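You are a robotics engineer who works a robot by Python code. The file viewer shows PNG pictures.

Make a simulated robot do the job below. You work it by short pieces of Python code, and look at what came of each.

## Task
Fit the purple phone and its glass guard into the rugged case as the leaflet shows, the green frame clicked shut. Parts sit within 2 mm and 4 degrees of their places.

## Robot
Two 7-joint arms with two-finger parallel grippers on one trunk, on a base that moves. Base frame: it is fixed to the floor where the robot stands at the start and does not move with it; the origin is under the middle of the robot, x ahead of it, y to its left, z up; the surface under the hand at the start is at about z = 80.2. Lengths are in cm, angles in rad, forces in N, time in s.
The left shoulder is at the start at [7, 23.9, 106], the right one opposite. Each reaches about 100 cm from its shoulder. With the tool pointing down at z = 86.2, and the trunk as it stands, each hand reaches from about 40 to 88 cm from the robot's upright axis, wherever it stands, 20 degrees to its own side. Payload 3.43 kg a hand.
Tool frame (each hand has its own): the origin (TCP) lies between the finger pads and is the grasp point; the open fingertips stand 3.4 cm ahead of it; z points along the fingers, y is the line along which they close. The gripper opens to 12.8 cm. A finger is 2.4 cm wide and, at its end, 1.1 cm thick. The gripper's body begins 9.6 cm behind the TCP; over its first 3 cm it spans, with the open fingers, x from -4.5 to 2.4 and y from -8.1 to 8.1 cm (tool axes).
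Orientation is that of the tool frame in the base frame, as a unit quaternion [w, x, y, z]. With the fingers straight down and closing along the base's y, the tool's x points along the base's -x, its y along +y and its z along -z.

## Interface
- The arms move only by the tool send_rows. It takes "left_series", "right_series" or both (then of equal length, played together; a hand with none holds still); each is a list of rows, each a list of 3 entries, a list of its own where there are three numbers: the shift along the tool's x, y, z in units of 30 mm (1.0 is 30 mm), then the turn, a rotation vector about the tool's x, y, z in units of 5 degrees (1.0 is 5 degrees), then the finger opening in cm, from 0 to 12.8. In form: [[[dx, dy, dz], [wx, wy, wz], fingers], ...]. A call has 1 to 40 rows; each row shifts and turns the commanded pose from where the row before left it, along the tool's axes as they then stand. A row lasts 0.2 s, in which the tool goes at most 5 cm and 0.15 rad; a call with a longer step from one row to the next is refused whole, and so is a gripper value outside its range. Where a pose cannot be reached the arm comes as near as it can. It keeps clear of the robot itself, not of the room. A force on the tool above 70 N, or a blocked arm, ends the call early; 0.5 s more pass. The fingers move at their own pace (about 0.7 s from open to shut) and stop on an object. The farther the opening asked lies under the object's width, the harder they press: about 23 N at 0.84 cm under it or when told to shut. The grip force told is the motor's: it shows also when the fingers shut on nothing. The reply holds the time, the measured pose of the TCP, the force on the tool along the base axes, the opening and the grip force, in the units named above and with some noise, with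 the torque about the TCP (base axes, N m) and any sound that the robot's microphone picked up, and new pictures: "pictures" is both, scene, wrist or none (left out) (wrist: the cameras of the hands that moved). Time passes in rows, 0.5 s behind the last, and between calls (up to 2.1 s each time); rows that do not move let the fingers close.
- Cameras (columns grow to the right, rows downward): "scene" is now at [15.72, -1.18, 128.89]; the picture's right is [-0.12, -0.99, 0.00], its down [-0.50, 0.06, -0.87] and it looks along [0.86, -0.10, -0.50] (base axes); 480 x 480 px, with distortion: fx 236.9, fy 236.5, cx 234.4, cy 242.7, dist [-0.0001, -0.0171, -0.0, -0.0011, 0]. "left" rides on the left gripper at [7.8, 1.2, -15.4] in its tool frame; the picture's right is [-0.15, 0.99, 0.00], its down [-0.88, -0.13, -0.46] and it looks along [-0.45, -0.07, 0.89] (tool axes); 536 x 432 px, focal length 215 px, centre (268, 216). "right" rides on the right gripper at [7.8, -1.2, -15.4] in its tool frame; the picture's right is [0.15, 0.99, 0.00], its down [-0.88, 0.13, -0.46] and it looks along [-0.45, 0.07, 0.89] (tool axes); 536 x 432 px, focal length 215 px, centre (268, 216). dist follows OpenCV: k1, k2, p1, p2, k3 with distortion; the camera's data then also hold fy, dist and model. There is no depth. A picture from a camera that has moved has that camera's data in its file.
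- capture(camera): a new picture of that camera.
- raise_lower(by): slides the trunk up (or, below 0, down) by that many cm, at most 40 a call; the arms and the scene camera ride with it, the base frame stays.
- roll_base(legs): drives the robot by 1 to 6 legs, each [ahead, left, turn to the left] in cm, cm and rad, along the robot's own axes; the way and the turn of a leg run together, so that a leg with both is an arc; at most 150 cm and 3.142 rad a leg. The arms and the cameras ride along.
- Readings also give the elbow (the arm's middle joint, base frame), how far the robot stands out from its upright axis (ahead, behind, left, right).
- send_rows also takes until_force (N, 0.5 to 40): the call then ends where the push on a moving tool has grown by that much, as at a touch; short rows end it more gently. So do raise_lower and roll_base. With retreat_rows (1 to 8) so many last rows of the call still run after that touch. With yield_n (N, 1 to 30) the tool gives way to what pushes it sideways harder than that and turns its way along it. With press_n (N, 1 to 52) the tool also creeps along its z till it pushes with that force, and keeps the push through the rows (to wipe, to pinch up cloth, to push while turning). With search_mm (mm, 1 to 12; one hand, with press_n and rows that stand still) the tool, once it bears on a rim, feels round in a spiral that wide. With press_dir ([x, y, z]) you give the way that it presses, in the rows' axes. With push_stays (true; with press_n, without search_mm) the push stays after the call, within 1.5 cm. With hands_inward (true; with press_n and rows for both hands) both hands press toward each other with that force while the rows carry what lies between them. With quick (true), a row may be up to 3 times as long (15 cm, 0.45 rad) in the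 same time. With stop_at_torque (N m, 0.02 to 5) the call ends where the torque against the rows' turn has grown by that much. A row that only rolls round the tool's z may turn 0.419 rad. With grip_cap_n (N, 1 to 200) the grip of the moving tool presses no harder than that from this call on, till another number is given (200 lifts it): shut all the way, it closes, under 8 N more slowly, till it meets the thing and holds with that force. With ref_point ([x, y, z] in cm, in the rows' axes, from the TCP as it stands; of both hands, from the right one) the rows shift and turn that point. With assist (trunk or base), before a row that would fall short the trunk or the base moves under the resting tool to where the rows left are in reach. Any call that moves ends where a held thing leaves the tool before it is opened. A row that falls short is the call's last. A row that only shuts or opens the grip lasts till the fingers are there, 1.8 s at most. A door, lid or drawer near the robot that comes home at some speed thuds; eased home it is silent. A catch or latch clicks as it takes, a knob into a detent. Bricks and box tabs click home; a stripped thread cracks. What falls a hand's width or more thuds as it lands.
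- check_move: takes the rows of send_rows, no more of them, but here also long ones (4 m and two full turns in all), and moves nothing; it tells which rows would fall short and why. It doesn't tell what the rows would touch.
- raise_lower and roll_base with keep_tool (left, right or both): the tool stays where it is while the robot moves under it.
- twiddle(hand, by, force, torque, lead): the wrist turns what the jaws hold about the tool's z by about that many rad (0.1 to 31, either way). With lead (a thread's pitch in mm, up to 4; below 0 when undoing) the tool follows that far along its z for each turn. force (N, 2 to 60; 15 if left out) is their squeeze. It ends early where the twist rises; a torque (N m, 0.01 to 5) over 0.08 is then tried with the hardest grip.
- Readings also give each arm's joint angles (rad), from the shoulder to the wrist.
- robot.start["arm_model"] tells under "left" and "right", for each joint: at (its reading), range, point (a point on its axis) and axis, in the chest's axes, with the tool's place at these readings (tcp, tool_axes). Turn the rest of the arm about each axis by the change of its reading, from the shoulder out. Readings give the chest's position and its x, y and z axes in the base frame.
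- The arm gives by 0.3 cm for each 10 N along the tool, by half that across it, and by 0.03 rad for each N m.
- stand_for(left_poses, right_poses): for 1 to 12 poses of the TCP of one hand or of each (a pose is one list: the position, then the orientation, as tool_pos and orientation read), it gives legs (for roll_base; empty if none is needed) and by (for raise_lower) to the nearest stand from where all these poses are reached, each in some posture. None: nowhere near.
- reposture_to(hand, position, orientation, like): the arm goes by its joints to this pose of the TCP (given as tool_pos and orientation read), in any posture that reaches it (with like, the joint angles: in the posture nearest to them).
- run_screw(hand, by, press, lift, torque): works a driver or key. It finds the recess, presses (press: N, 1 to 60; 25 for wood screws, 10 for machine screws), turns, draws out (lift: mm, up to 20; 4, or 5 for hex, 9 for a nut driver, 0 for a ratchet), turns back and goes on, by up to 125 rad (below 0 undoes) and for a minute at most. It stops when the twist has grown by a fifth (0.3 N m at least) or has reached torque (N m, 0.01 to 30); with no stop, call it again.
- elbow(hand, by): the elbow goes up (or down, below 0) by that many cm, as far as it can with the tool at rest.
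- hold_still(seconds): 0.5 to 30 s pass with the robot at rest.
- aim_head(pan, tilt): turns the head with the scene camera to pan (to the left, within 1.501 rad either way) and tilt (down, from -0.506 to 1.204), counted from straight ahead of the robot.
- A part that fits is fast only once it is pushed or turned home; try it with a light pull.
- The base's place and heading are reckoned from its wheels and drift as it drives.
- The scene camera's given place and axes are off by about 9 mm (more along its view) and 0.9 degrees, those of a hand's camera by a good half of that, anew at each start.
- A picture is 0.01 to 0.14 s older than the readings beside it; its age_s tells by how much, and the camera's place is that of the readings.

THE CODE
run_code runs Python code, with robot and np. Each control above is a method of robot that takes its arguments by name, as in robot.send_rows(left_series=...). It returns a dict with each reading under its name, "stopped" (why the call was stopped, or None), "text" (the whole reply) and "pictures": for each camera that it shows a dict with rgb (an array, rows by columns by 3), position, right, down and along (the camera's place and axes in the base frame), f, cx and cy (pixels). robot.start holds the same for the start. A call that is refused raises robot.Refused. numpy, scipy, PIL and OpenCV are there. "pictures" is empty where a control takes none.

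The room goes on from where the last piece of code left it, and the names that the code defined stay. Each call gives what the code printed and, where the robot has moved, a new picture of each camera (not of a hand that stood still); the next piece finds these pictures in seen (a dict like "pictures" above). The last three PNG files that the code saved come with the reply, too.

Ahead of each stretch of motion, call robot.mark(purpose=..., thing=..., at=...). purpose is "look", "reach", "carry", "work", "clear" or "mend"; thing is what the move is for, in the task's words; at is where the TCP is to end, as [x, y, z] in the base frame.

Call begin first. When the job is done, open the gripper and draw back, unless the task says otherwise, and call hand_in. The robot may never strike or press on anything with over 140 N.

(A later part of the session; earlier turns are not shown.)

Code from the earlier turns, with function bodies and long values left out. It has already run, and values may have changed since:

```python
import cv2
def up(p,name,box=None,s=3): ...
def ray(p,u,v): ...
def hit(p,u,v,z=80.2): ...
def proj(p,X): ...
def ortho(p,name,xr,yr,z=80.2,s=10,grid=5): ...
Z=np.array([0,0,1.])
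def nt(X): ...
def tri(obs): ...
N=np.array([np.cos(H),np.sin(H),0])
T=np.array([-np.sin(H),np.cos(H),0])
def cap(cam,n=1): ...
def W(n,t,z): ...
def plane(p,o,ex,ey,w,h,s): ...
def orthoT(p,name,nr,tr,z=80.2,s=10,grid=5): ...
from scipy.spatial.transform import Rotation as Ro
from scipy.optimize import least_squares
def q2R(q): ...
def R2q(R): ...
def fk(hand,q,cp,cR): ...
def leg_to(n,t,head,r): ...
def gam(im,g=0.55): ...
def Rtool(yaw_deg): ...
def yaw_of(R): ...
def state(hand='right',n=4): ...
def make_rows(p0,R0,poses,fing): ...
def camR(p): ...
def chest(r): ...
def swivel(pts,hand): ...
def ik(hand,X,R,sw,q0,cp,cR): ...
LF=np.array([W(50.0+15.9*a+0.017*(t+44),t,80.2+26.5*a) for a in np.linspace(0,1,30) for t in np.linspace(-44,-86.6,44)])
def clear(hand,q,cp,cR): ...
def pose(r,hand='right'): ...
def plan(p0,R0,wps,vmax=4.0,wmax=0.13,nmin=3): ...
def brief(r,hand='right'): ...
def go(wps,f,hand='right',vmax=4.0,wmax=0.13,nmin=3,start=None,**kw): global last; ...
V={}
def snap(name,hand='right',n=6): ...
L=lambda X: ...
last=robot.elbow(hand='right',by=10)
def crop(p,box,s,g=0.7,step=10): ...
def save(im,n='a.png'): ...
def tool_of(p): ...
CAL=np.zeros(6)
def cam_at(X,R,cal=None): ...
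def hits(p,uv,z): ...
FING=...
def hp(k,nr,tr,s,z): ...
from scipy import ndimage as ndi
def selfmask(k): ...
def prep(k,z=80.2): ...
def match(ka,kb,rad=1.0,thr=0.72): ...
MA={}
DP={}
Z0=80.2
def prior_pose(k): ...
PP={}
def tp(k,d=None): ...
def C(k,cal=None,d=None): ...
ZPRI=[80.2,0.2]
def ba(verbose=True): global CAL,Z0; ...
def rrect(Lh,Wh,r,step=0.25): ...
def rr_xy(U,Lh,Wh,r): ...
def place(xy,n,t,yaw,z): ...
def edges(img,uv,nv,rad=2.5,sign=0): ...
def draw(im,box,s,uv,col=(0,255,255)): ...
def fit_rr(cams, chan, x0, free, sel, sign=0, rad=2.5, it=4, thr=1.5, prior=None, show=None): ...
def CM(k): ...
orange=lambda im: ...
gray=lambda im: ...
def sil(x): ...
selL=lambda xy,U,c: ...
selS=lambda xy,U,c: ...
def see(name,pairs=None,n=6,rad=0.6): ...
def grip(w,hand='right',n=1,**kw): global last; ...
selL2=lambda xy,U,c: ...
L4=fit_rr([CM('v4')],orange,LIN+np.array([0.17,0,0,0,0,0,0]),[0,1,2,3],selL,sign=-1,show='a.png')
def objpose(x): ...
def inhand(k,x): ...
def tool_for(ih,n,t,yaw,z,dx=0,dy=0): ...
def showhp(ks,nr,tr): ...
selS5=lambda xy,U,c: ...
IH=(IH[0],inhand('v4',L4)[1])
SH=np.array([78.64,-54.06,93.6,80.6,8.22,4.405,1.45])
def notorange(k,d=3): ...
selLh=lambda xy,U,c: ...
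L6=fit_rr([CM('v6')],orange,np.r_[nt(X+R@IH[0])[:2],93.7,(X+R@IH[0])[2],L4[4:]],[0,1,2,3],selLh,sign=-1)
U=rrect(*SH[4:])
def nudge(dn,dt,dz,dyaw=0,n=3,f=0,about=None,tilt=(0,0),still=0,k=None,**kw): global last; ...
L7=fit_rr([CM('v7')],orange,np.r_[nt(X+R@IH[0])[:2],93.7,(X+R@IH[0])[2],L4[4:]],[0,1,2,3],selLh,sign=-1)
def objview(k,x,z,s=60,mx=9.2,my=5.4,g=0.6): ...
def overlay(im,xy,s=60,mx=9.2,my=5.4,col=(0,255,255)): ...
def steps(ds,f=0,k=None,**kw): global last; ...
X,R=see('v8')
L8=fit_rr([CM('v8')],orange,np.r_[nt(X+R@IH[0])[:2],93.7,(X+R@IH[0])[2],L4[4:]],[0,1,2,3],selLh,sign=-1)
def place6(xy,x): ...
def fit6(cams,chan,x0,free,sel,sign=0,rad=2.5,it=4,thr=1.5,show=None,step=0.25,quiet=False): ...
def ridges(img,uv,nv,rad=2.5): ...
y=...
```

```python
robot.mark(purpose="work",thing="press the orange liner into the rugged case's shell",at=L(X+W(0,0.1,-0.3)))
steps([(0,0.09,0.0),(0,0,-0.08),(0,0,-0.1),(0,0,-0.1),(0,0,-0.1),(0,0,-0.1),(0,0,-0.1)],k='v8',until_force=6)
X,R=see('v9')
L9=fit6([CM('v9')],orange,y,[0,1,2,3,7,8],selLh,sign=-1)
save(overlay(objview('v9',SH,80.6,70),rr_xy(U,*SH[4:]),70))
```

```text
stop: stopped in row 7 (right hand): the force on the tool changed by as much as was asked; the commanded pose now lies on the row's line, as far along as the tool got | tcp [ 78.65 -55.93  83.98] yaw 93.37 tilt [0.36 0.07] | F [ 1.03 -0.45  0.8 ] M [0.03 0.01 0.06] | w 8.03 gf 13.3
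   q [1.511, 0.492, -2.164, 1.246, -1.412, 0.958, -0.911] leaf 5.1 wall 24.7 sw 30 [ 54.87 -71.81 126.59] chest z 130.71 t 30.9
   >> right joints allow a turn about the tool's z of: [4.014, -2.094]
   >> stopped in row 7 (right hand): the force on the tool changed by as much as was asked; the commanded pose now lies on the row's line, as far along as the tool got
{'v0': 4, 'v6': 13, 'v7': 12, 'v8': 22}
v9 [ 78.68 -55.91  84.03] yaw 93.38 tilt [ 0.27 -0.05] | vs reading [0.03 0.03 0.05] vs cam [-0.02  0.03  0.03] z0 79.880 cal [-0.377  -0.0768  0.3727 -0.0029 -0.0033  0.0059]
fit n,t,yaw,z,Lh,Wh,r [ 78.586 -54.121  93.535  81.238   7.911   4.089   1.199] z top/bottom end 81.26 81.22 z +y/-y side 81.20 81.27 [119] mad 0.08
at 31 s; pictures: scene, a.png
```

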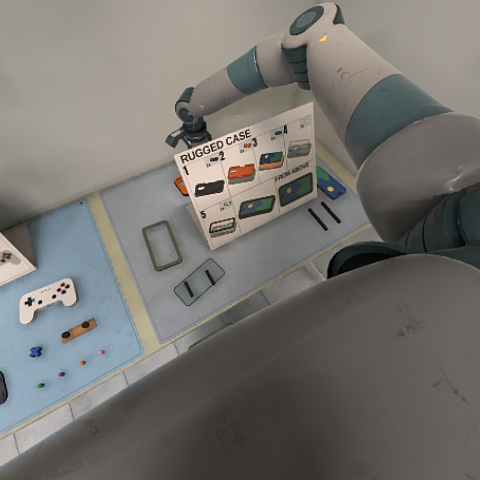

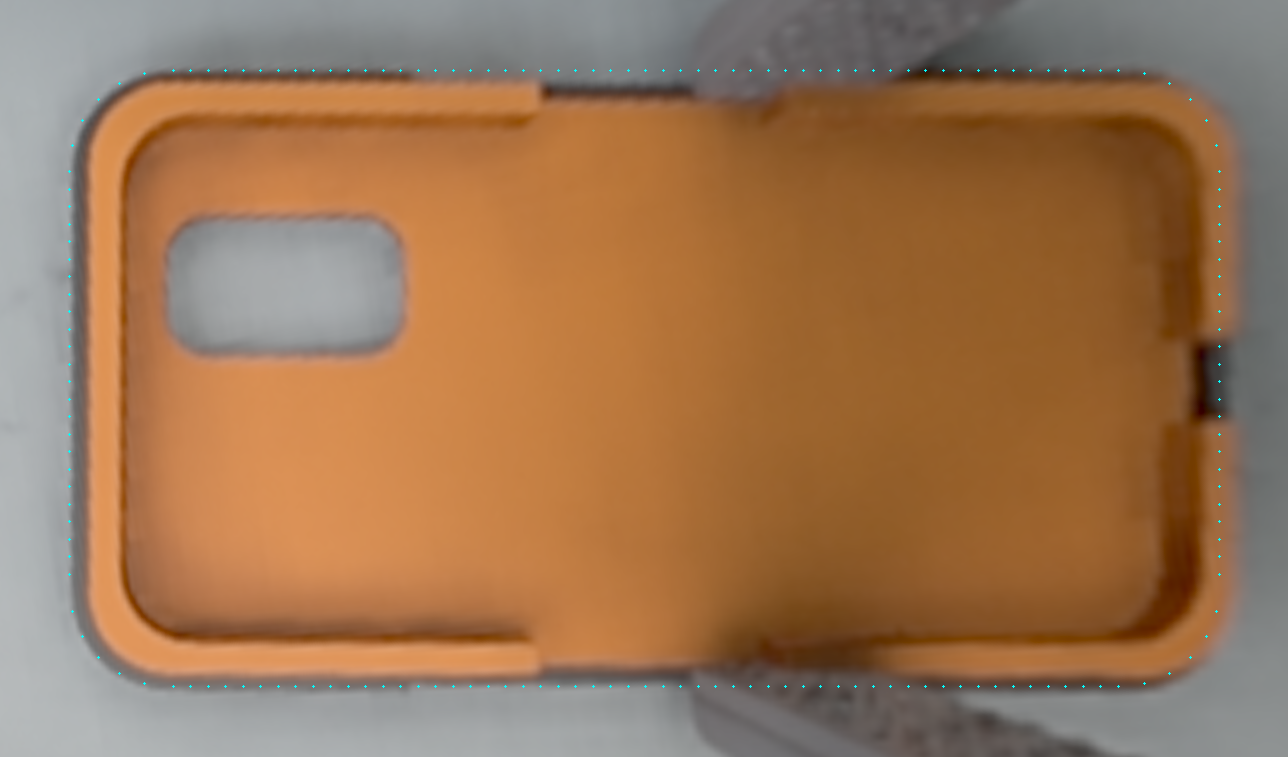

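```python
grip(0,n=6,press_n=15)
X,R=see('v10')
L10=fit6([CM('v10')],orange,L9,[0,1,2,3,7,8],selLh,sign=-1)
save(overlay(objview('v10',SH,80.6,70),rr_xy(U,*SH[4:]),70))
```

```text
stop: None | tcp [ 78.66 -55.93  83.96] yaw 93.48 tilt [ 0.06 -0.1 ] | F [-3.42 -2.41 15.1 ] M [-0.12  0.24 -0.01] | w 8.03 gf 13.8
   q [1.504, 0.485, -2.161, 1.229, -1.407, 0.965, -0.922] leaf 5.1 wall 24.9 sw 30 [ 54.64 -71.56 126.53] chest z 130.82 t 32.3
   >> left_mean force: [-0.16, -0.12, 0.01]
   >> right_mean force: [-0.87, -2.48, 12.27]
   >> right joints allow a turn about the tool's z of: [4.014, -2.094]
{'v0': 5, 'v6': 12, 'v7': 13, 'v8': 21, 'v9': 21}
v10 [ 78.68 -55.89  84.02] yaw 93.33 tilt [ 0.07 -0.26] | vs reading [0.02 0.04 0.06] vs cam [0.02 0.06 0.1 ] z0 79.879 cal [-0.3773 -0.0725  0.3721 -0.0028 -0.0035  0.0059]
fit n,t,yaw,z,Lh,Wh,r [ 78.581 -54.115  93.49   81.241   7.911   4.089   1.199] z top/bottom end 81.27 81.21 z +y/-y side 81.23 81.25 [119] mad 0.09
at 32 s; pictures: scene, a.png
```

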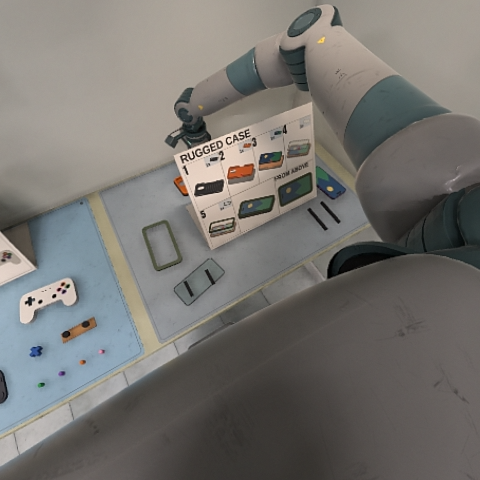

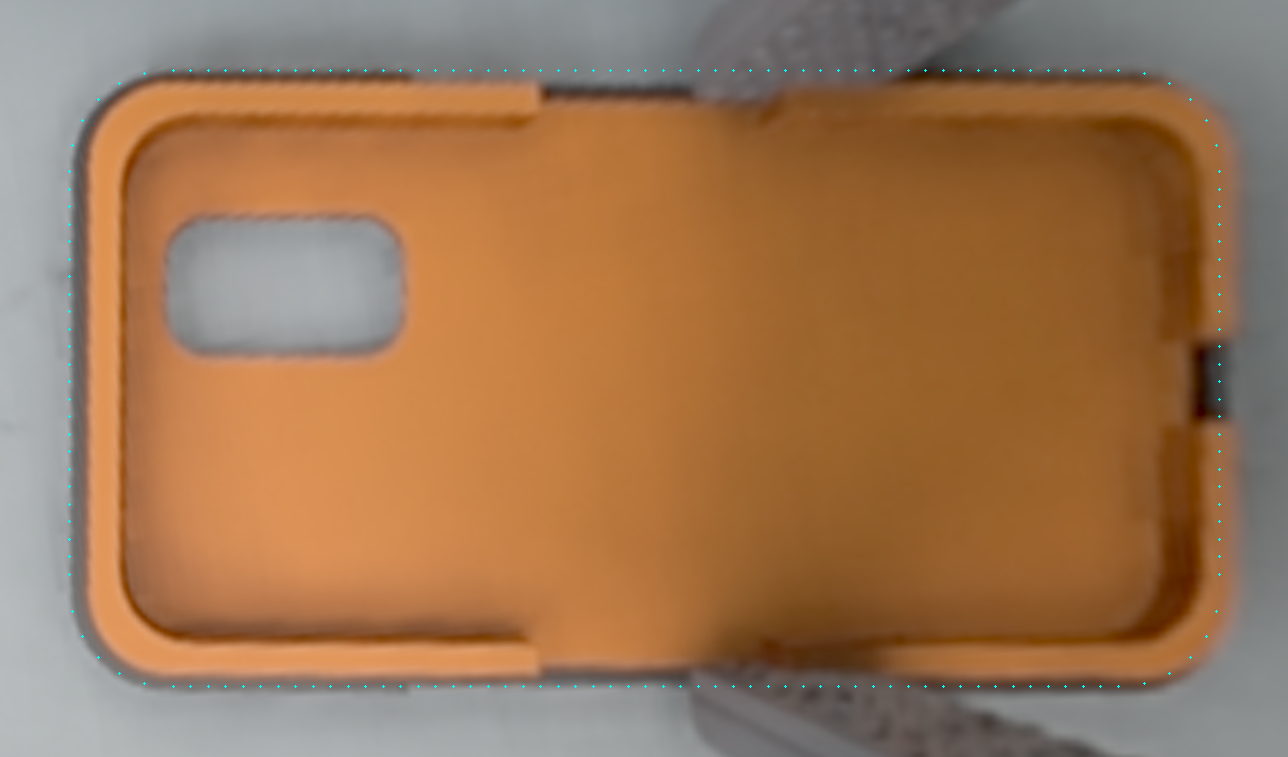

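```python
last=robot.hold_still(seconds=0.5); brief(last)
```

```text
stop: None | tcp [ 78.66 -55.93  83.96] yaw 93.48 tilt [ 0.06 -0.1 ] | F [-2.8  -0.41 14.1 ] M [-0.12  0.21  0.08] | w 8.03 gf 13.5
   q [1.504, 0.485, -2.161, 1.23, -1.407, 0.965, -0.922] leaf 5.1 wall 25.0 sw 30 [ 54.68 -71.54 126.52] chest z 130.82 t 32.8
   >> left_mean force: [0.3, -0.06, 0.02]
   >> right_mean force: [-1.23, -2.58, 14.13]
at 33 s; pictures: scene
```

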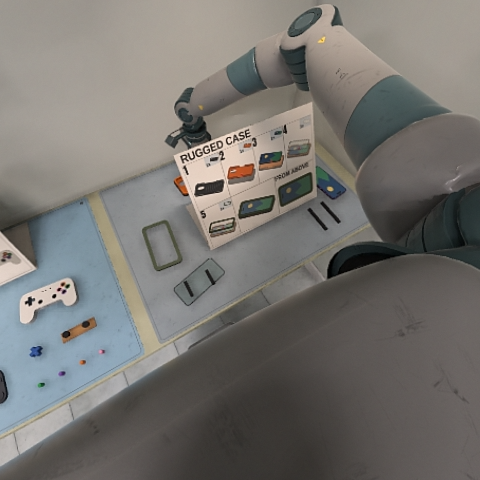

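```python
robot.mark(purpose="clear",thing="rugged case's orange liner",at=L(W(78.7,-55,93)))
steps([(0,0,0.15),(0,0,0.15)],k='v10')
```

```text
stop: None | tcp [ 78.66 -55.93  83.96] yaw 93.48 tilt [ 0.06 -0.1 ] | F [-2.5   0.23  9.9 ] M [-0.13  0.17  0.03] | w 8.03 gf 13.5
   q [1.504, 0.487, -2.161, 1.232, -1.408, 0.965, -0.92] leaf 5.0 wall 24.9 sw 30 [ 54.66 -71.64 126.51] chest z 130.82 t 33.4
   >> right joints allow a turn about the tool's z of: [4.014, -2.094]
at 33 s; pictures: scene
```

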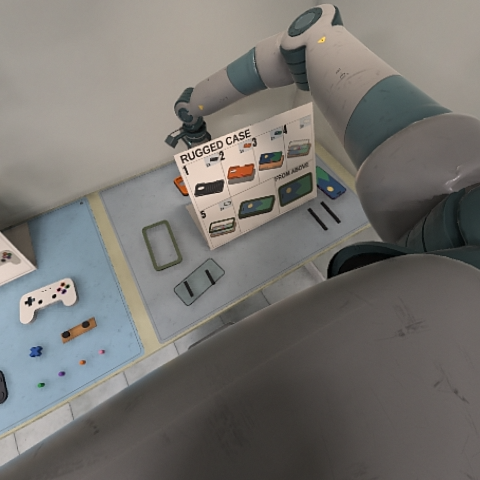

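```python
def release_and(wps,w,k,pre=0.15,vmax=3.0,hold=0):
    global last
    X,R=tp(k); rows=make_rows(X-pre*Z,R,[(X,R)],[hold]) if pre else []
    rows+=[[[0,0,0],[0,0,0],w]]*2
    ps=plan(X,R,wps,vmax); rows+=make_rows(X,R,ps,[w]*len(ps))
    last=robot.send_rows(right_series=rows); brief(last)
X,R=tp('v10')
release_and([(X+3*Z,R),(W(78.7,-55.5,93),Rtool(93.4))],9.8,'v10')
X,R=see('v11')
L11=fit6([CM('v11')],orange,L10,[0,1,2,3,7,8],selLh,sign=-1)
save(overlay(objview('v11',SH,80.9,70),rr_xy(U,*SH[4:]),70))
Q={c:cap(c,4) for c in('scene','left')}
up(Q['left'],'b.png',(55,135,145,195),12)
```

```text
stop: None | tcp [ 78.59 -55.45  92.7 ] yaw 93.37 tilt [0.24 0.27] | F [-0.33 -0.14 -0.6 ] M [0.   0.   0.02] | w 9.85 gf 0.0
   q [1.648, 0.545, -2.128, 1.372, -1.391, 1.07, -0.871] leaf 11.2 wall 22.6 sw 27 [ 54.13 -73.86 131.99] chest z 130.74 t 35.7
   >> right joints allow a turn about the tool's z of: [4.014, -2.094]
{'v0': 22, 'v1': 20, 'v2': 14, 'v6': 12, 'v7': 14, 'v8': 13, 'v9': 13, 'v10': 12}
v11 [ 78.64 -55.58  92.63] yaw 93.41 tilt [0.22 0.16] | vs reading [ 0.05 -0.14 -0.07] vs cam [-0.03  0.14 -0.01] z0 79.886 cal [-0.3693 -0.0781  0.3735 -0.0032 -0.0033  0.0062]
fit n,t,yaw,z,Lh,Wh,r [ 78.592 -54.122  93.585  81.245   7.911   4.089   1.199] z top/bottom end 81.36 81.13 z +y/-y side 81.22 81.27 [134] mad 0.06
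at 36 s; pictures: scene, right, a.png, b.png
```

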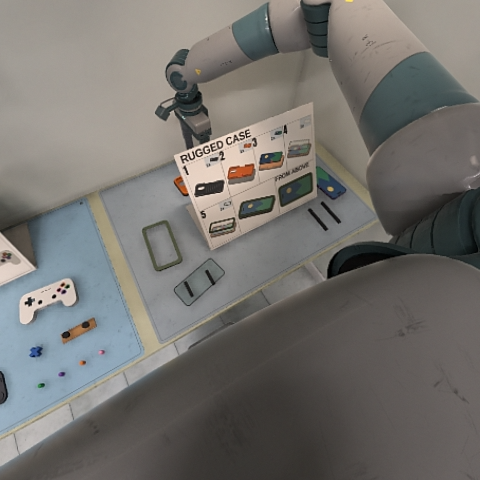

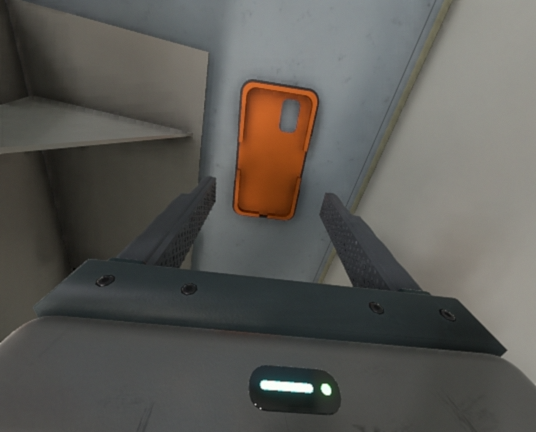

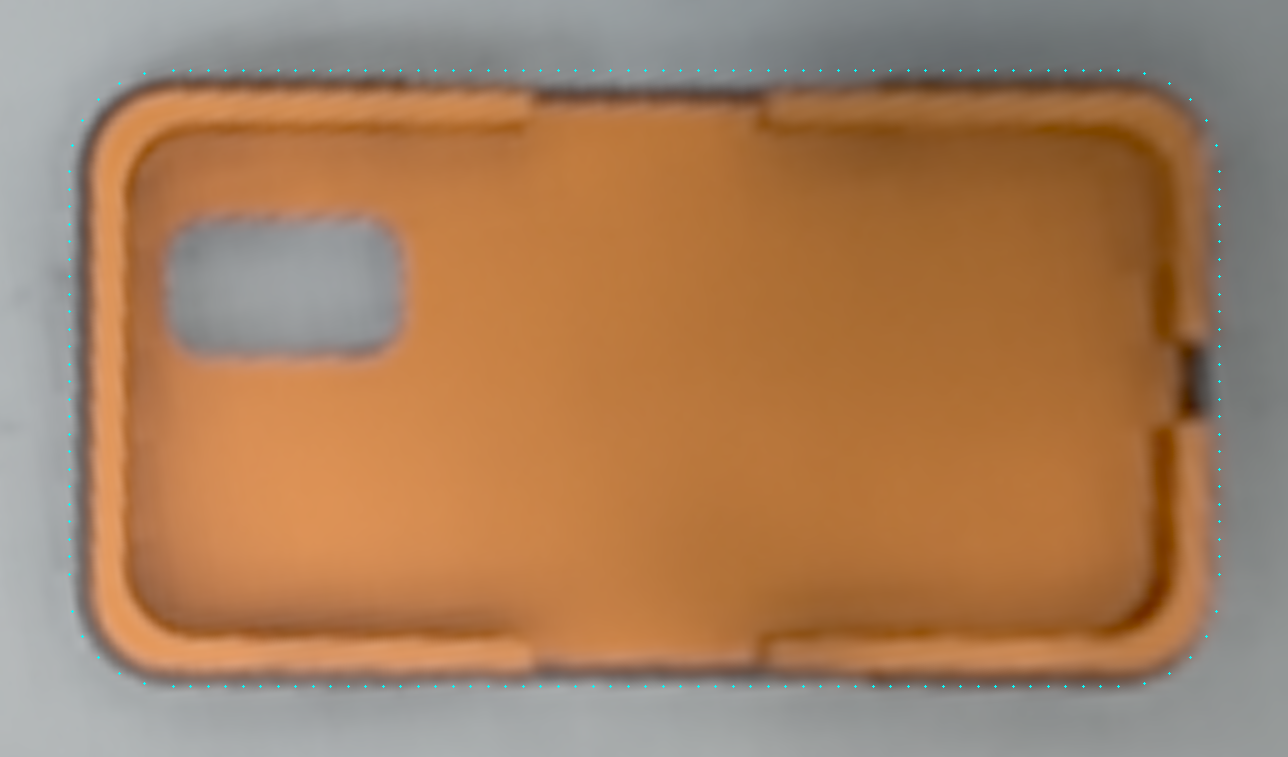

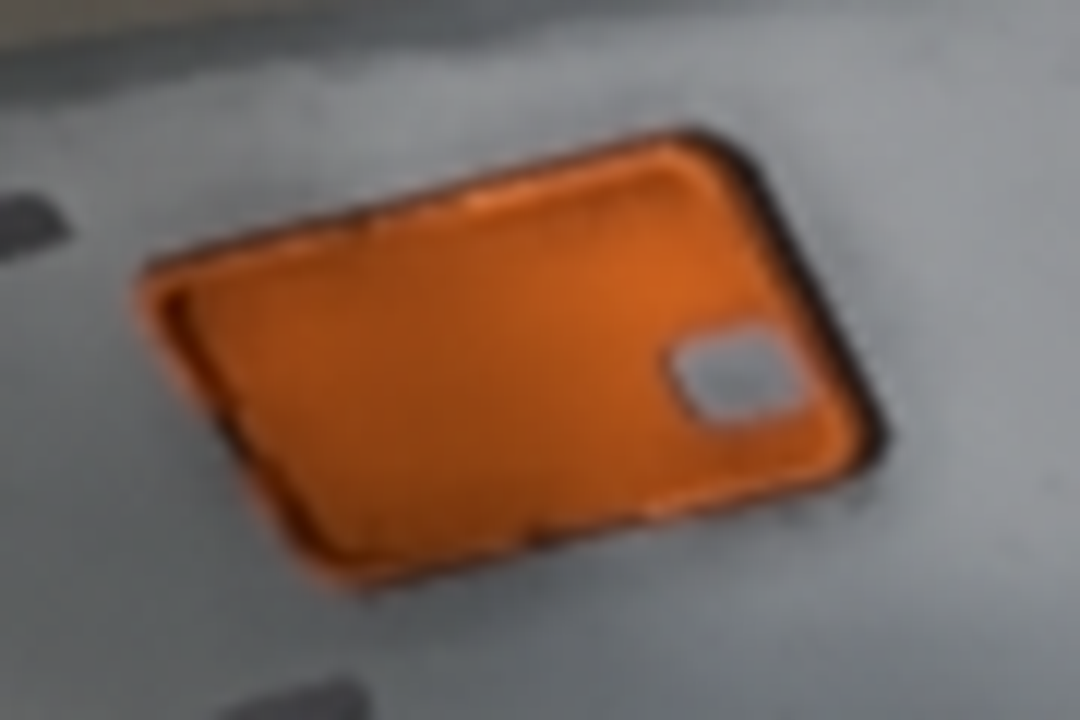

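```python
selLi=lambda xy,U,c:(np.abs(xy[:,0])>2.3)&~((xy[:,0]<0)&(np.abs(xy[:,1])<1))&~((xy[:,0]<0)&(xy[:,0]>-3.8))
green=lambda im: im[...,1]
LI=fit6([CM('v10'),CM('v11')],green,[78.59,-54.12,93.55,81.24,7.45,3.62,1.0],[0,1,2,3,4,5,6],selLi,sign=1,rad=1.5,thr=1.0,show='a.png')
fit6([CM('v2'),CM('v3')],green,[79.38,-80.64,81.45,80.88,7.45,3.62,1.0],[0,1,2,3,4,5,6],selLi,sign=1,rad=1.5,thr=1.0)
orthoT(C('v3'),'b.png',(42,72),(-110,-80),z=80.7,s=30,grid=2)
robot.mark(purpose="reach",thing="purple phone",at=L(W(52.5,-93.5,92)))
lg=leg_to(7.5,-22,last['robot x, y, heading'][2],last); print(lg)
last=robot.roll_base(legs=[lg]); brief(last); print(last['robot x, y, heading'])
```

```text
fit n,t,yaw,z,Lh,Wh,r [ 78.566 -54.03   93.483  81.443   7.389   3.622   1.066] z top/bottom end 81.44 81.44 z +y/-y side 81.44 81.44 [108, 108] mad 0.10
fit n,t,yaw,z,Lh,Wh,r [ 79.393 -80.617  81.381  81.011   7.456   3.653   1.073] z top/bottom end 81.01 81.01 z +y/-y side 81.01 81.01 [108, 108] mad 0.08
[-1.112592954060685, 7.725922491890287, 0.0]
stop: None | tcp [ 77.6  -47.77  92.71] yaw 93.48 tilt [0.28 0.43] | F [-0.36 -0.72 -0.2 ] M [-0.01 -0.02  0.  ] | w 9.85 gf 0.0
   q [1.646, 0.548, -2.128, 1.372, -1.391, 1.07, -0.873] leaf 10.4 wall 30.2 sw 27 [ 53.   -66.31 131.9 ] chest z 130.78 t 37.7
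[18.94, -14.3, 0.588]
at 38 s; pictures: scene, right, left, a.png, b.png
```

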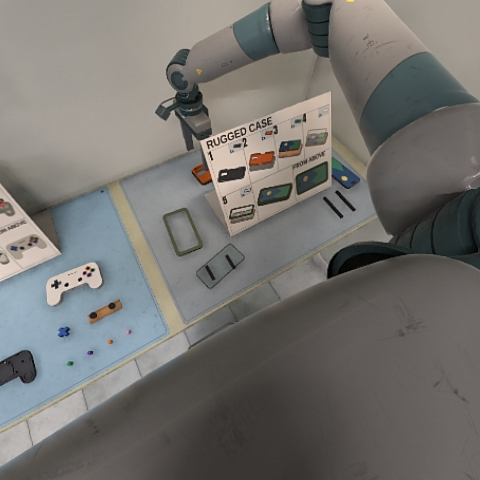

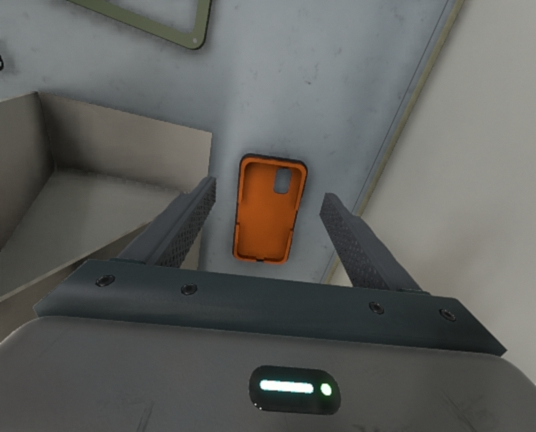

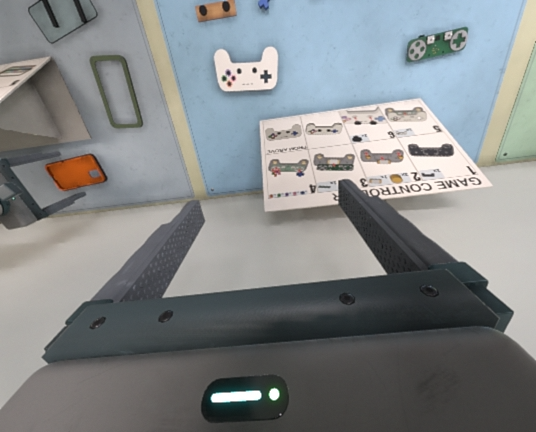

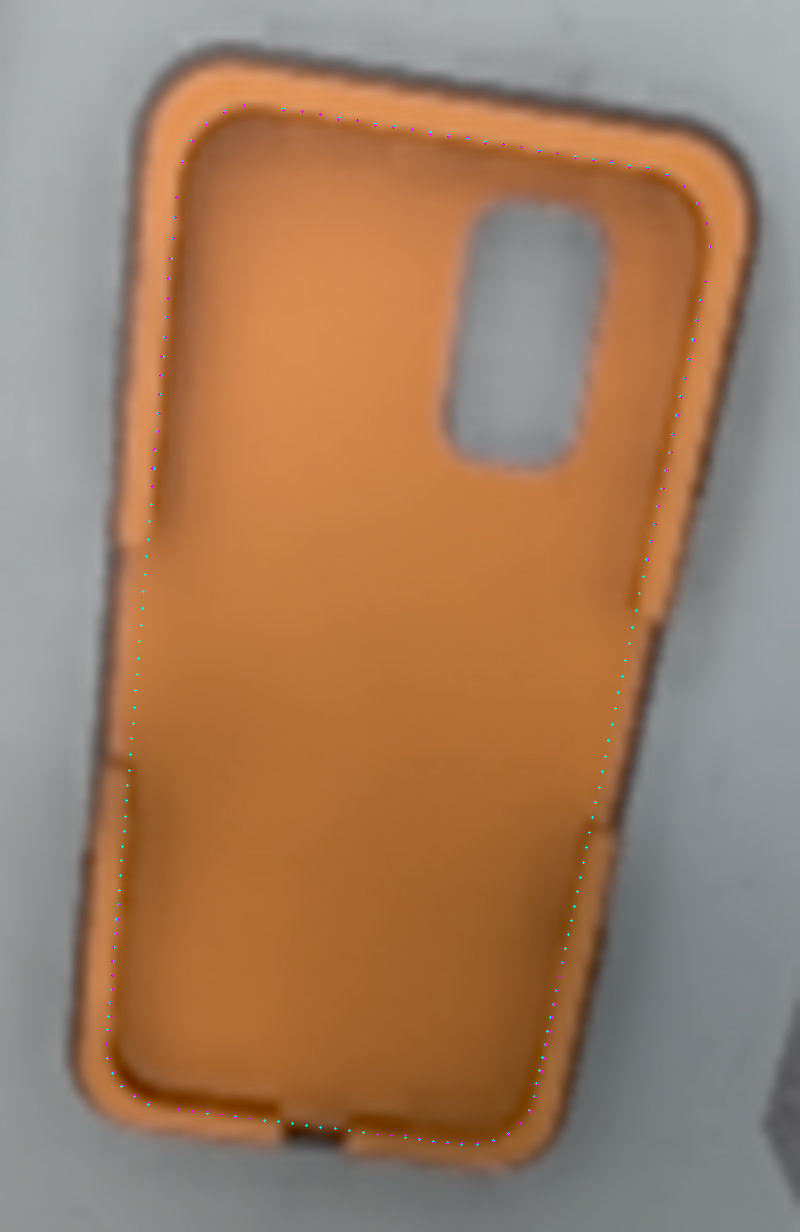

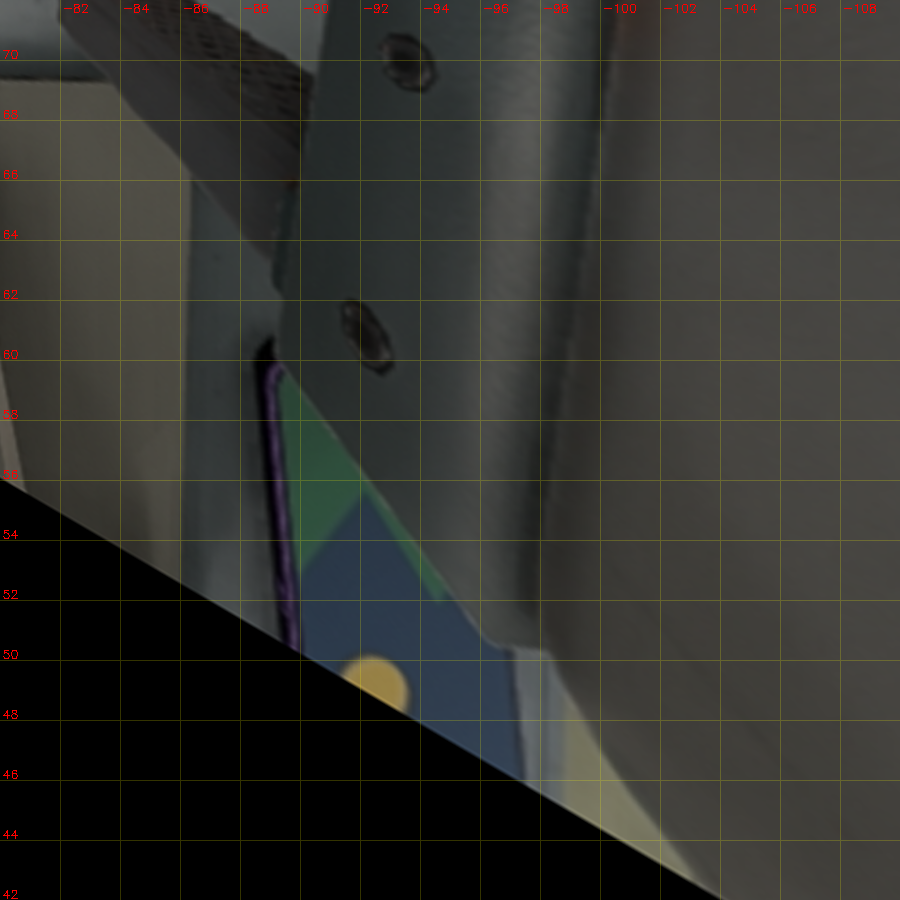

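```python
STAND={k:0 for k in V}; OFF={0:np.zeros(3),1:np.zeros(3)}; CUR=1
PIV=W(70,-50,0)
def tp(k,d=None,off=None):
    if k not in PP: PP[k]=prior_pose(k)
    if k not in STAND: STAND[k]=CUR
    X,R=PP[k]; d=DP.get(k,np.zeros(6)) if d is None else d
    if STAND[k]:
        o=(OFF if off is None else off)[STAND[k]]; c,s=np.cos(o[2]),np.sin(o[2]); Q=np.array([[c,-s,0],[s,c,0],[0,0,1]])
        X=PIV+Q@(X-PIV)+np.array([o[0],o[1],0]); R=Q@R
    return X+d[:3],Ro.from_rotvec(d[3:]).as_matrix()@R
def C(k,cal=None,d=None,off=None):
    p=V[k]; q=cam_at(*tp(k,d,off),cal); q['rgb']=p['rgb']; q['f32']=p['f32']; return q
def mres(ca,cb,m,z0):
    A=hits(ca,m[:,0:2],z0); B=hits(cb,m[:,2:4],z0)
    sg=0.2*np.hypot(np.linalg.norm(A-ca['position'],axis=1),np.linalg.norm(B-cb['position'],axis=1))/215
    e=((A-B)[:,:2]/sg[:,None]).ravel(); return np.sign(e)*np.sqrt(4*np.log1p(e*e/4))
def ba(verbose=True,iters=8):
    global CAL,Z0
    ks=list(V); ns=len(OFF)-1; g0=8+3*ns; idx={k:g0+6*i for i,k in enumerate(ks)}
    for k in ks: tp(k)
    x=np.r_[CAL,Z0,1.15,np.concatenate([OFF[i+1] for i in range(ns)]),np.concatenate([DP.get(k,np.zeros(6)) for k in ks])]
    mu=np.zeros(len(x)); mu[6]=ZPRI[0]; mu[7]=1.2
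    sg=np.r_[[0.35]*3,[0.007]*3,ZPRI[1],0.05,[1,1,0.02]*ns,([0.08]*3+[0.002]*3)*len(ks)]
    def cam(k,x): return C(k,x[:6],x[idx[k]:idx[k]+6],{i+1:x[8+3*i:11+3*i] for i in range(ns)})
    def fres(x):
        c0=cam_at(np.zeros(3),np.eye(3),x[:6]); return np.concatenate([(proj(c0,[sx*x[7],sy*w/2,3.4])-uv)/0.35 for w,sy,sx,uv in FING])
    def pert(j): y=x.copy(); y[j]+=1e-5; return y
    for it in range(iters):
        Hs=np.diag(1/sg**2); g=(x-mu)/sg**2
        r0=fres(x); js=list(range(8)); J=np.stack([(fres(pert(j))-r0)/1e-5 for j in js],1); Hs[np.ix_(js,js)]+=J.T@J; g[js]+=J.T@r0
        cs={k:cam(k,x) for k in ks}; cj={k:{j:cam(k,pert(j)) for j in list(range(g0))+list(range(idx[k],idx[k]+6))} for k in ks}
        for (a,b),m in MA.items():
            if len(m)==0: continue
            r0=mres(cs[a],cs[b],m,x[6]); js=list(range(g0))+list(range(idx[a],idx[a]+6))+list(range(idx[b],idx[b]+6))
            J=np.stack([(mres(cj[a].get(j,cs[a]),cj[b].get(j,cs[b]),m,x[6]+(1e-5 if j==6 else 0))-r0)/1e-5 for j in js],1)
            Hs[np.ix_(js,js)]+=J.T@J; g[js]+=J.T@r0
        dx=-np.linalg.solve(Hs,g); x=x+dx*(0.6 if it<3 else 0.9)
        if np.abs(dx/sg).max()<0.01: break
    CAL=x[:6].copy(); Z0=x[6]
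    for i in range(ns): OFF[i+1]=x[8+3*i:11+3*i].copy()
    for k in ks: DP[k]=x[idx[k]:idx[k]+6].copy()
    if verbose: print('cal',CAL.round(4),'z0',Z0,OFF,'last step',np.abs(dx/sg).max())
snap('v12'); prep('v12',Z0); prep('v11',Z0)
m=match('v12','v11',rad=1.2); print(len(m),np.median(m[:,6:8],0),m[:,6:8].std(0))
OFF[1][:2]=W(*np.median(m[:,6:8],0),0)[:2]
X,R=see('v12'); ba()
def sim(wps,k,sw=27,every=3):
    cp,cR=chest(last); q=np.array(last['right_joint angles']); ps=plan(*tp(k),wps); print(len(ps),'rows')
    for i,(p,Rr) in enumerate(ps):
        q,e=ik('right',p,Rr,sw,q,cp,cR)
        if i%every==0 or i==len(ps)-1:
            c=clear('right',q,cp,cR); print(i,nt(p),round(yaw_of(Rr)),round(e,2),q.round(2),'leaf',c['leaf'],'wall',c['wall'])
wps=[(W(76.5,-54,110),Rtool(80)),(W(67,-68,113.5),Rtool(52)),(W(55,-84,112),Rtool(20)),(W(50.5,-93,99),Rtool(5))]
sim(wps+[(W(53,-93.3,83.7),Rtool(5))],'v12')
```

```text
18 [ 0.055 -0.055] [0.01732051 0.02290614]
{'v0': 38, 'v1': 7, 'v7': 5, 'v8': 5, 'v9': 5, 'v10': 5, 'v11': 16}
v12 [ 77.63 -47.84  92.64] yaw 93.54 tilt [0.34 0.42] | vs reading [ 0.02 -0.07 -0.07] vs cam [ 0.06 -0.07  0.04] z0 79.901 cal [-0.3609 -0.0838  0.3744 -0.0036 -0.0031  0.0063]
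cal [-0.3608 -0.0838  0.3744 -0.0036 -0.0031  0.0063] z0 79.90066930723258 {0: array([0., 0., 0.]), 1: array([ 0.08159702, -0.03763097,  0.0010506 ])} last step 0.007250919493345921
25 rows
0 [ 77.75 -47.94  93.68] 93 0.0 [ 1.65  0.54 -2.12  1.35 -1.37  1.08 -0.88] leaf 11.3 wall 30.4
3 [ 77.91 -50.97 105.3 ] 85 0.0 [ 1.86  0.6  -2.15  1.4  -1.25  1.22 -0.82] leaf 21.0 wall 28.1
6 [ 74.8  -56.52 111.36] 73 0.0 [ 2.02  0.72 -2.23  1.5  -1.2   1.27 -0.66] leaf 25.5 wall 23.9
9 [ 67.64 -67.07 113.48] 54 0.0 [ 2.26  0.93 -2.45  1.66 -1.19  1.26 -0.45] leaf 26.3 wall 17.0
12 [ 60.21 -77.04 113.05] 35 1.79 [ 2.43  1.18 -2.57  1.71 -1.3   1.37 -0.26] leaf 25.9 wall 11.3
15 [ 53.97 -85.62 111.25] 18 4.18 [ 2.49  1.38 -2.57  1.64 -1.42  1.52 -0.14] leaf 24.7 wall 8.4
18 [ 50.48 -92.63 101.05] 7 3.43 [ 2.31  1.5  -2.57  1.51 -1.5   1.36 -0.15] leaf 17.8 wall 7.6
21 [ 51.69 -93.47  89.89] 5 0.0 [ 1.8   1.45 -2.35  1.43 -1.46  1.04 -0.15] leaf 12.3 wall 7.3
24 [ 53.  -93.3  83.7] 5 0.0 [ 1.17  1.38 -1.76  1.31 -1.49  0.98 -0.17] leaf 8.5 wall 7.5
at 38 s; pictures: none, as the robot has not moved
```

```python
wps=[(W(76.5,-54,109.5),Rtool(80)),(W(67.5,-68,113.2),Rtool(52)),(W(57,-84,111.5),Rtool(20)),(W(52.5,-93.2,98),Rtool(5))]
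ps=plan(*tp('v12'),wps); print(robot.check_move(right_series=make_rows(*tp('v12'),ps,[9.2]*len(ps)))['text'])
def gripper_pts(X,R,w):
    pts=[[x,s*(w/2+y),z] for x in(-1.2,1.2) for s in(-1,1) for y in(0,1.6) for z in(3.4,0,-4,-9)]
    pts+=[[x,y,z] for x in(-4.5,-1,2.6) for y in np.linspace(-8.1,8.1,7) for z in(-9.6,-13,-16)]
    pts+=[[x,y,z] for x in(5.5,10.3) for y in(-3.7,1.3) for z in(-13.5,-18)]
    return X+np.array(pts)@R.T
def gclear(ps,w,extra=None):
    out=[]
    for X,R in ps:
        g=gripper_pts(X,R,w)
        if extra is not None: g=np.vstack([g,X+extra@R.T])
        out.append((np.linalg.norm(g[:,None]-LF[None],axis=2).min(),91.3-(g@N).max(),(g@T).min()+105))
    return np.array(out).round(1)
print(gclear(ps,9.8).T)
if gclear(ps,9.8).min()>2.4:
    go(wps,9.2,start=tp('v12'))
    X,R=see('v13')
```

```text
every row is in reach
[[ 3.6  4.   5.7  5.7  5.   4.   2.7  2.1  2.8  3.2  4.   2.9  2.6  3.   5.3  7.1  8.   6.7  5.3  4.5  4.1]
 [ 5.3  5.2  5.1  5.2  5.7  6.5  8.  10.2 12.7 15.3 17.5 19.1 20.8 22.5 24.  25.3 26.5 27.4 28.  28.3 28.4]
 [52.  51.9 50.7 48.8 46.8 44.7 41.5 37.5 33.3 29.2 25.5 21.8 18.2 14.9 12.2  9.9  7.7  5.7  4.3  3.6  3.3]]
at 38 s; pictures: scene
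```

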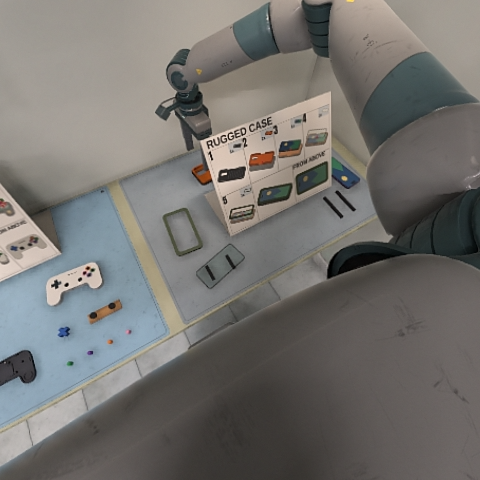

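```python
wps=[(W(77,-53,110.5),Rtool(82)),(W(67.5,-68,115),Rtool(52)),(W(56,-84,112.5),Rtool(20)),(W(52.5,-93.0,98),Rtool(5))]
ps=plan(*tp('v12'),wps); print(gclear(ps,9.8).min(0))
if gclear(ps,9.8).min()>3:
    go(wps,9.2,start=tp('v12'))
    X,R=see('v13')
```

```text
[3.6 5.1 3.5]
stop: None | tcp [ 52.54 -92.98  98.05] yaw 5.24 tilt [-0.06 -0.22] | F [ 0.25 -0.17  0.2 ] M [-0.02  0.   -0.05] | w 9.26 gf 0.0
   q [1.955, 1.529, -2.217, 1.522, -1.548, 1.307, -0.106] leaf 16.9 wall 7.6 sw 12 [ 19.44 -88.92 130.49] chest z 130.71 t 43.1
   >> right joints allow a turn about the tool's z of: [2.967, -2.793]
{'v0': 10}
v13 [ 52.61 -93.17  98.05] yaw 5.15 tilt [-0.02 -0.23] | vs reading [ 0.07 -0.19  0.  ] vs cam [ 0.1  -0.24  0.04] z0 79.929 cal [-0.3623 -0.088   0.3704 -0.0035 -0.0029  0.0068]
at 43 s; pictures: scene, right
```

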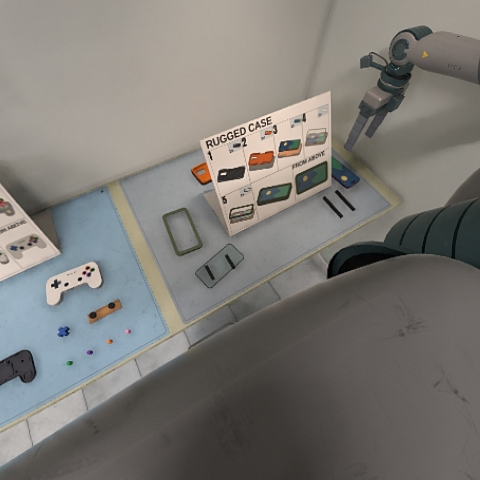

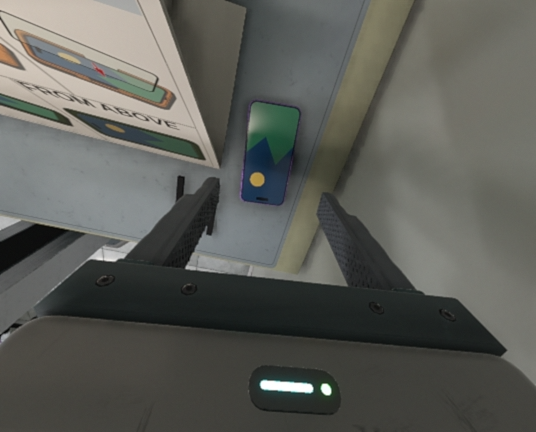

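```python
c=C('v13')
orthoT(c,'a.png',(40,72),(-110,-80),z=80.8,s=36,grid=2)
top=W(65.5,-65,106.3); bot=W(49.8,-65,80.0); ey=(bot-top)/np.linalg.norm(bot-top)
save(plane(c,top,-T-0.017*N,ey,23,31,42),'b.png')
lum=lambda im: im[...,1]
allsel=lambda xy,U,c: np.ones(len(xy),bool)
PH=fit6([CM('v13')],lum,[53,-93.3,185,80.8,7.35,3.57,1.0],[0,1,2,4,5,6],allsel,sign=1,rad=3,show='c.png')
```

```text
fit n,t,yaw,z,Lh,Wh,r [ 53.    -93.013 184.756  80.8     7.37    3.534   1.049] z top/bottom end 80.80 80.80 z +y/-y side 80.80 80.80 [155] mad 0.18
at 43 s; pictures: a.png, b.png, c.png
```

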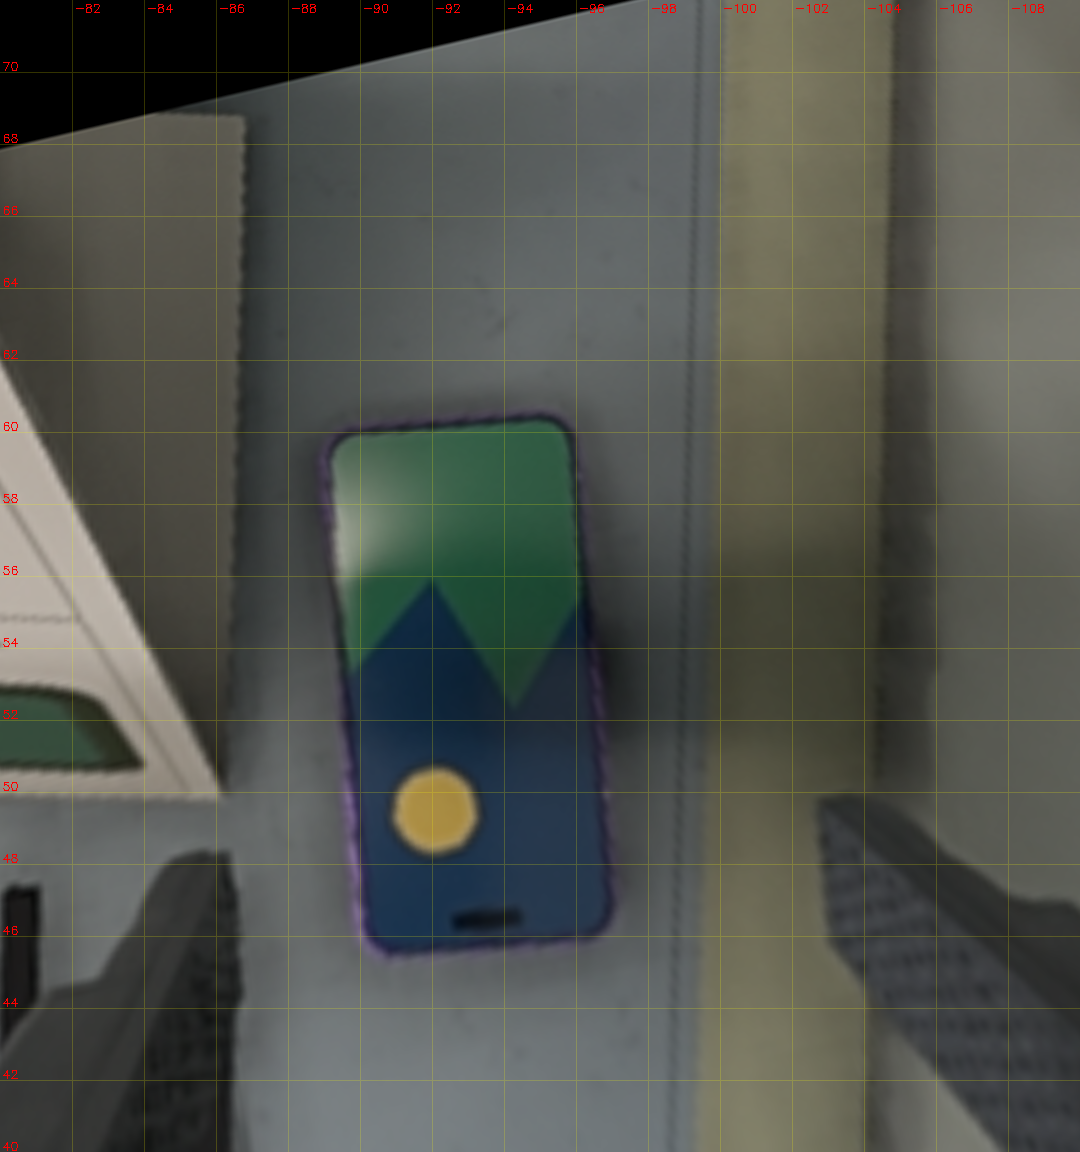

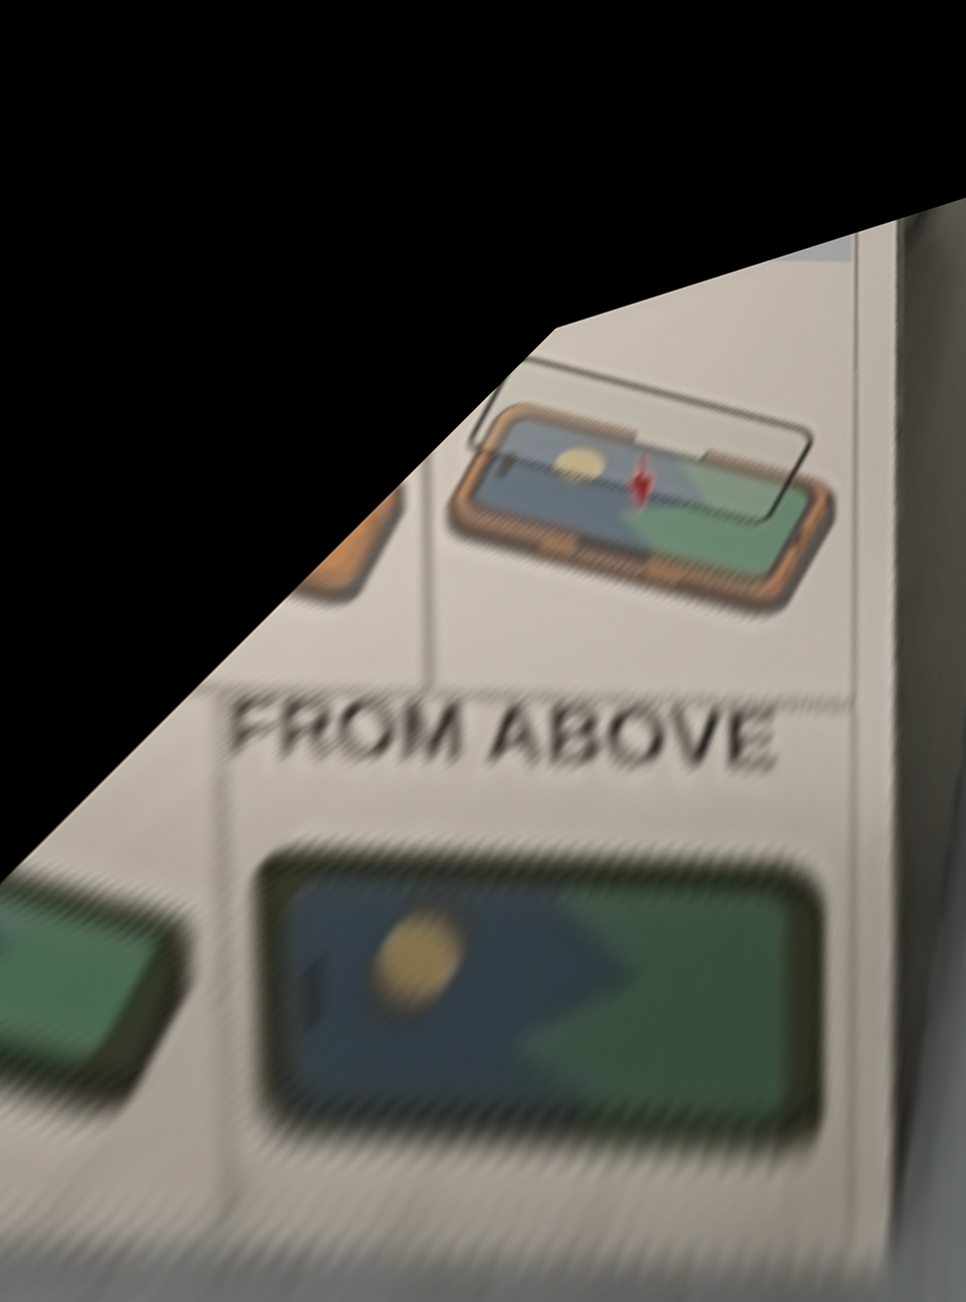

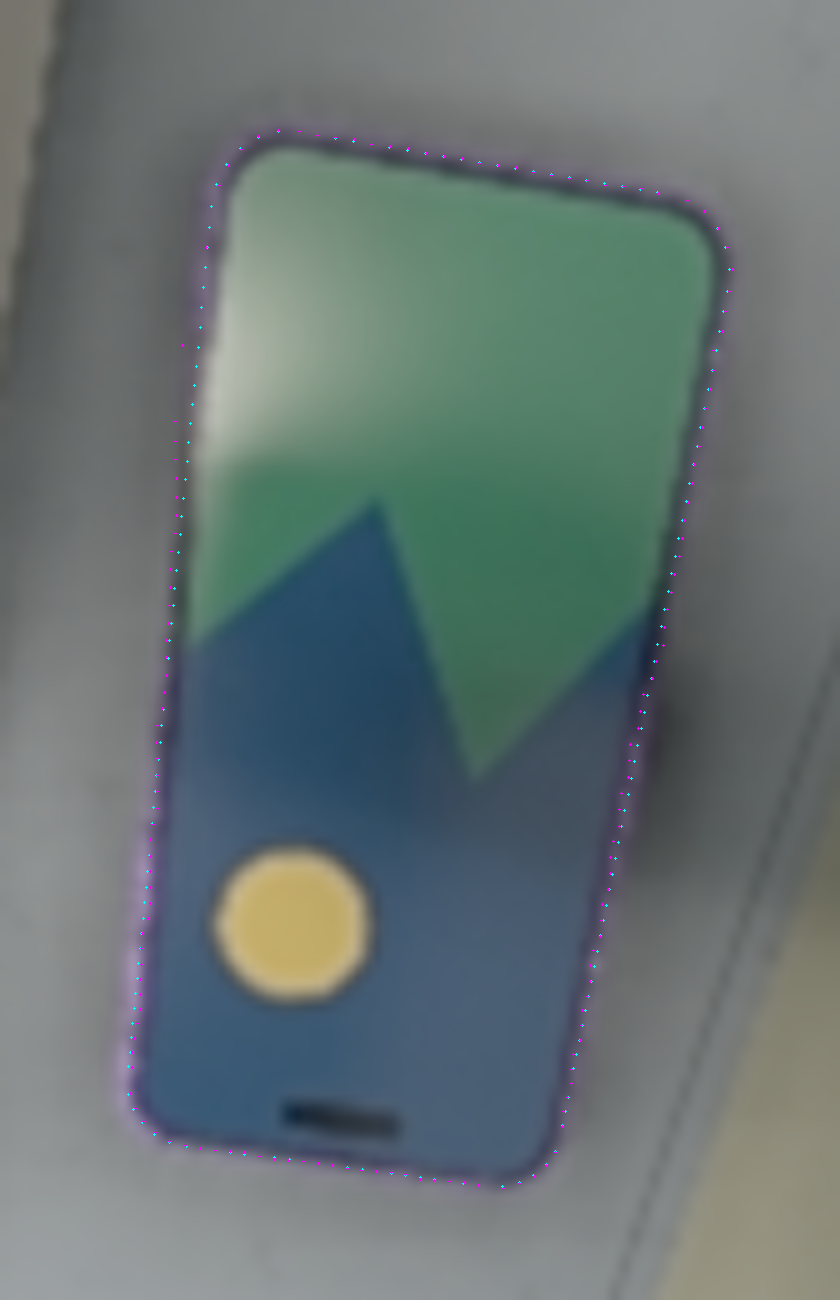

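```python
G=W(PH[0],PH[1],83.55); Rg=Rtool(PH[2]-180)
wps=[(G+3*Z,Rg),(G,Rg)]
ps=plan(*tp('v13'),wps); print(gclear(ps,9.2).min(0))
robot.mark(purpose="reach",thing="purple phone",at=L(G))
go([(G+2.2*Z,Rg)],9.2,vmax=2.6,start=tp('v13'))
X,R=see('v14')
PH=fit6([CM('v13'),CM('v14')],lum,PH,[0,1,2,3,4,5,6,7,8],allsel,sign=1,rad=2.5,show='c.png')
```

```text
[ 0.1 27.9  3.4]
stop: None | tcp [ 52.92 -92.51  85.87] yaw 4.62 tilt [-0.16  0.28] | F [ 0.47 -0.56  0.8 ] M [-0.01 -0.01 -0.02] | w 9.26 gf 0.0
   q [1.546, 1.396, -2.168, 1.382, -1.438, 0.956, -0.138] leaf 9.8 wall 8.1 sw 30 [ 24.74 -87.98 128.71] chest z 130.83 t 44.9
   >> right joints allow a turn about the tool's z of: [3.142, -2.793]
{'v13': 16}
v14 [ 53.04 -92.79  85.89] yaw 4.62 tilt [-0.05  0.29] | vs reading [ 0.13 -0.28  0.02] vs cam [ 0.12 -0.04  0.08] z0 79.921 cal [-0.3618 -0.0835  0.3691 -0.0034 -0.0031  0.0069]
fit n,t,yaw,z,Lh,Wh,r [ 52.997 -93.008 184.789  80.883   7.33    3.485   0.985] z top/bottom end 80.93 80.84 z +y/-y side 80.89 80.87 [153, 152] mad 0.19
at 45 s; pictures: scene, right, c.png
```

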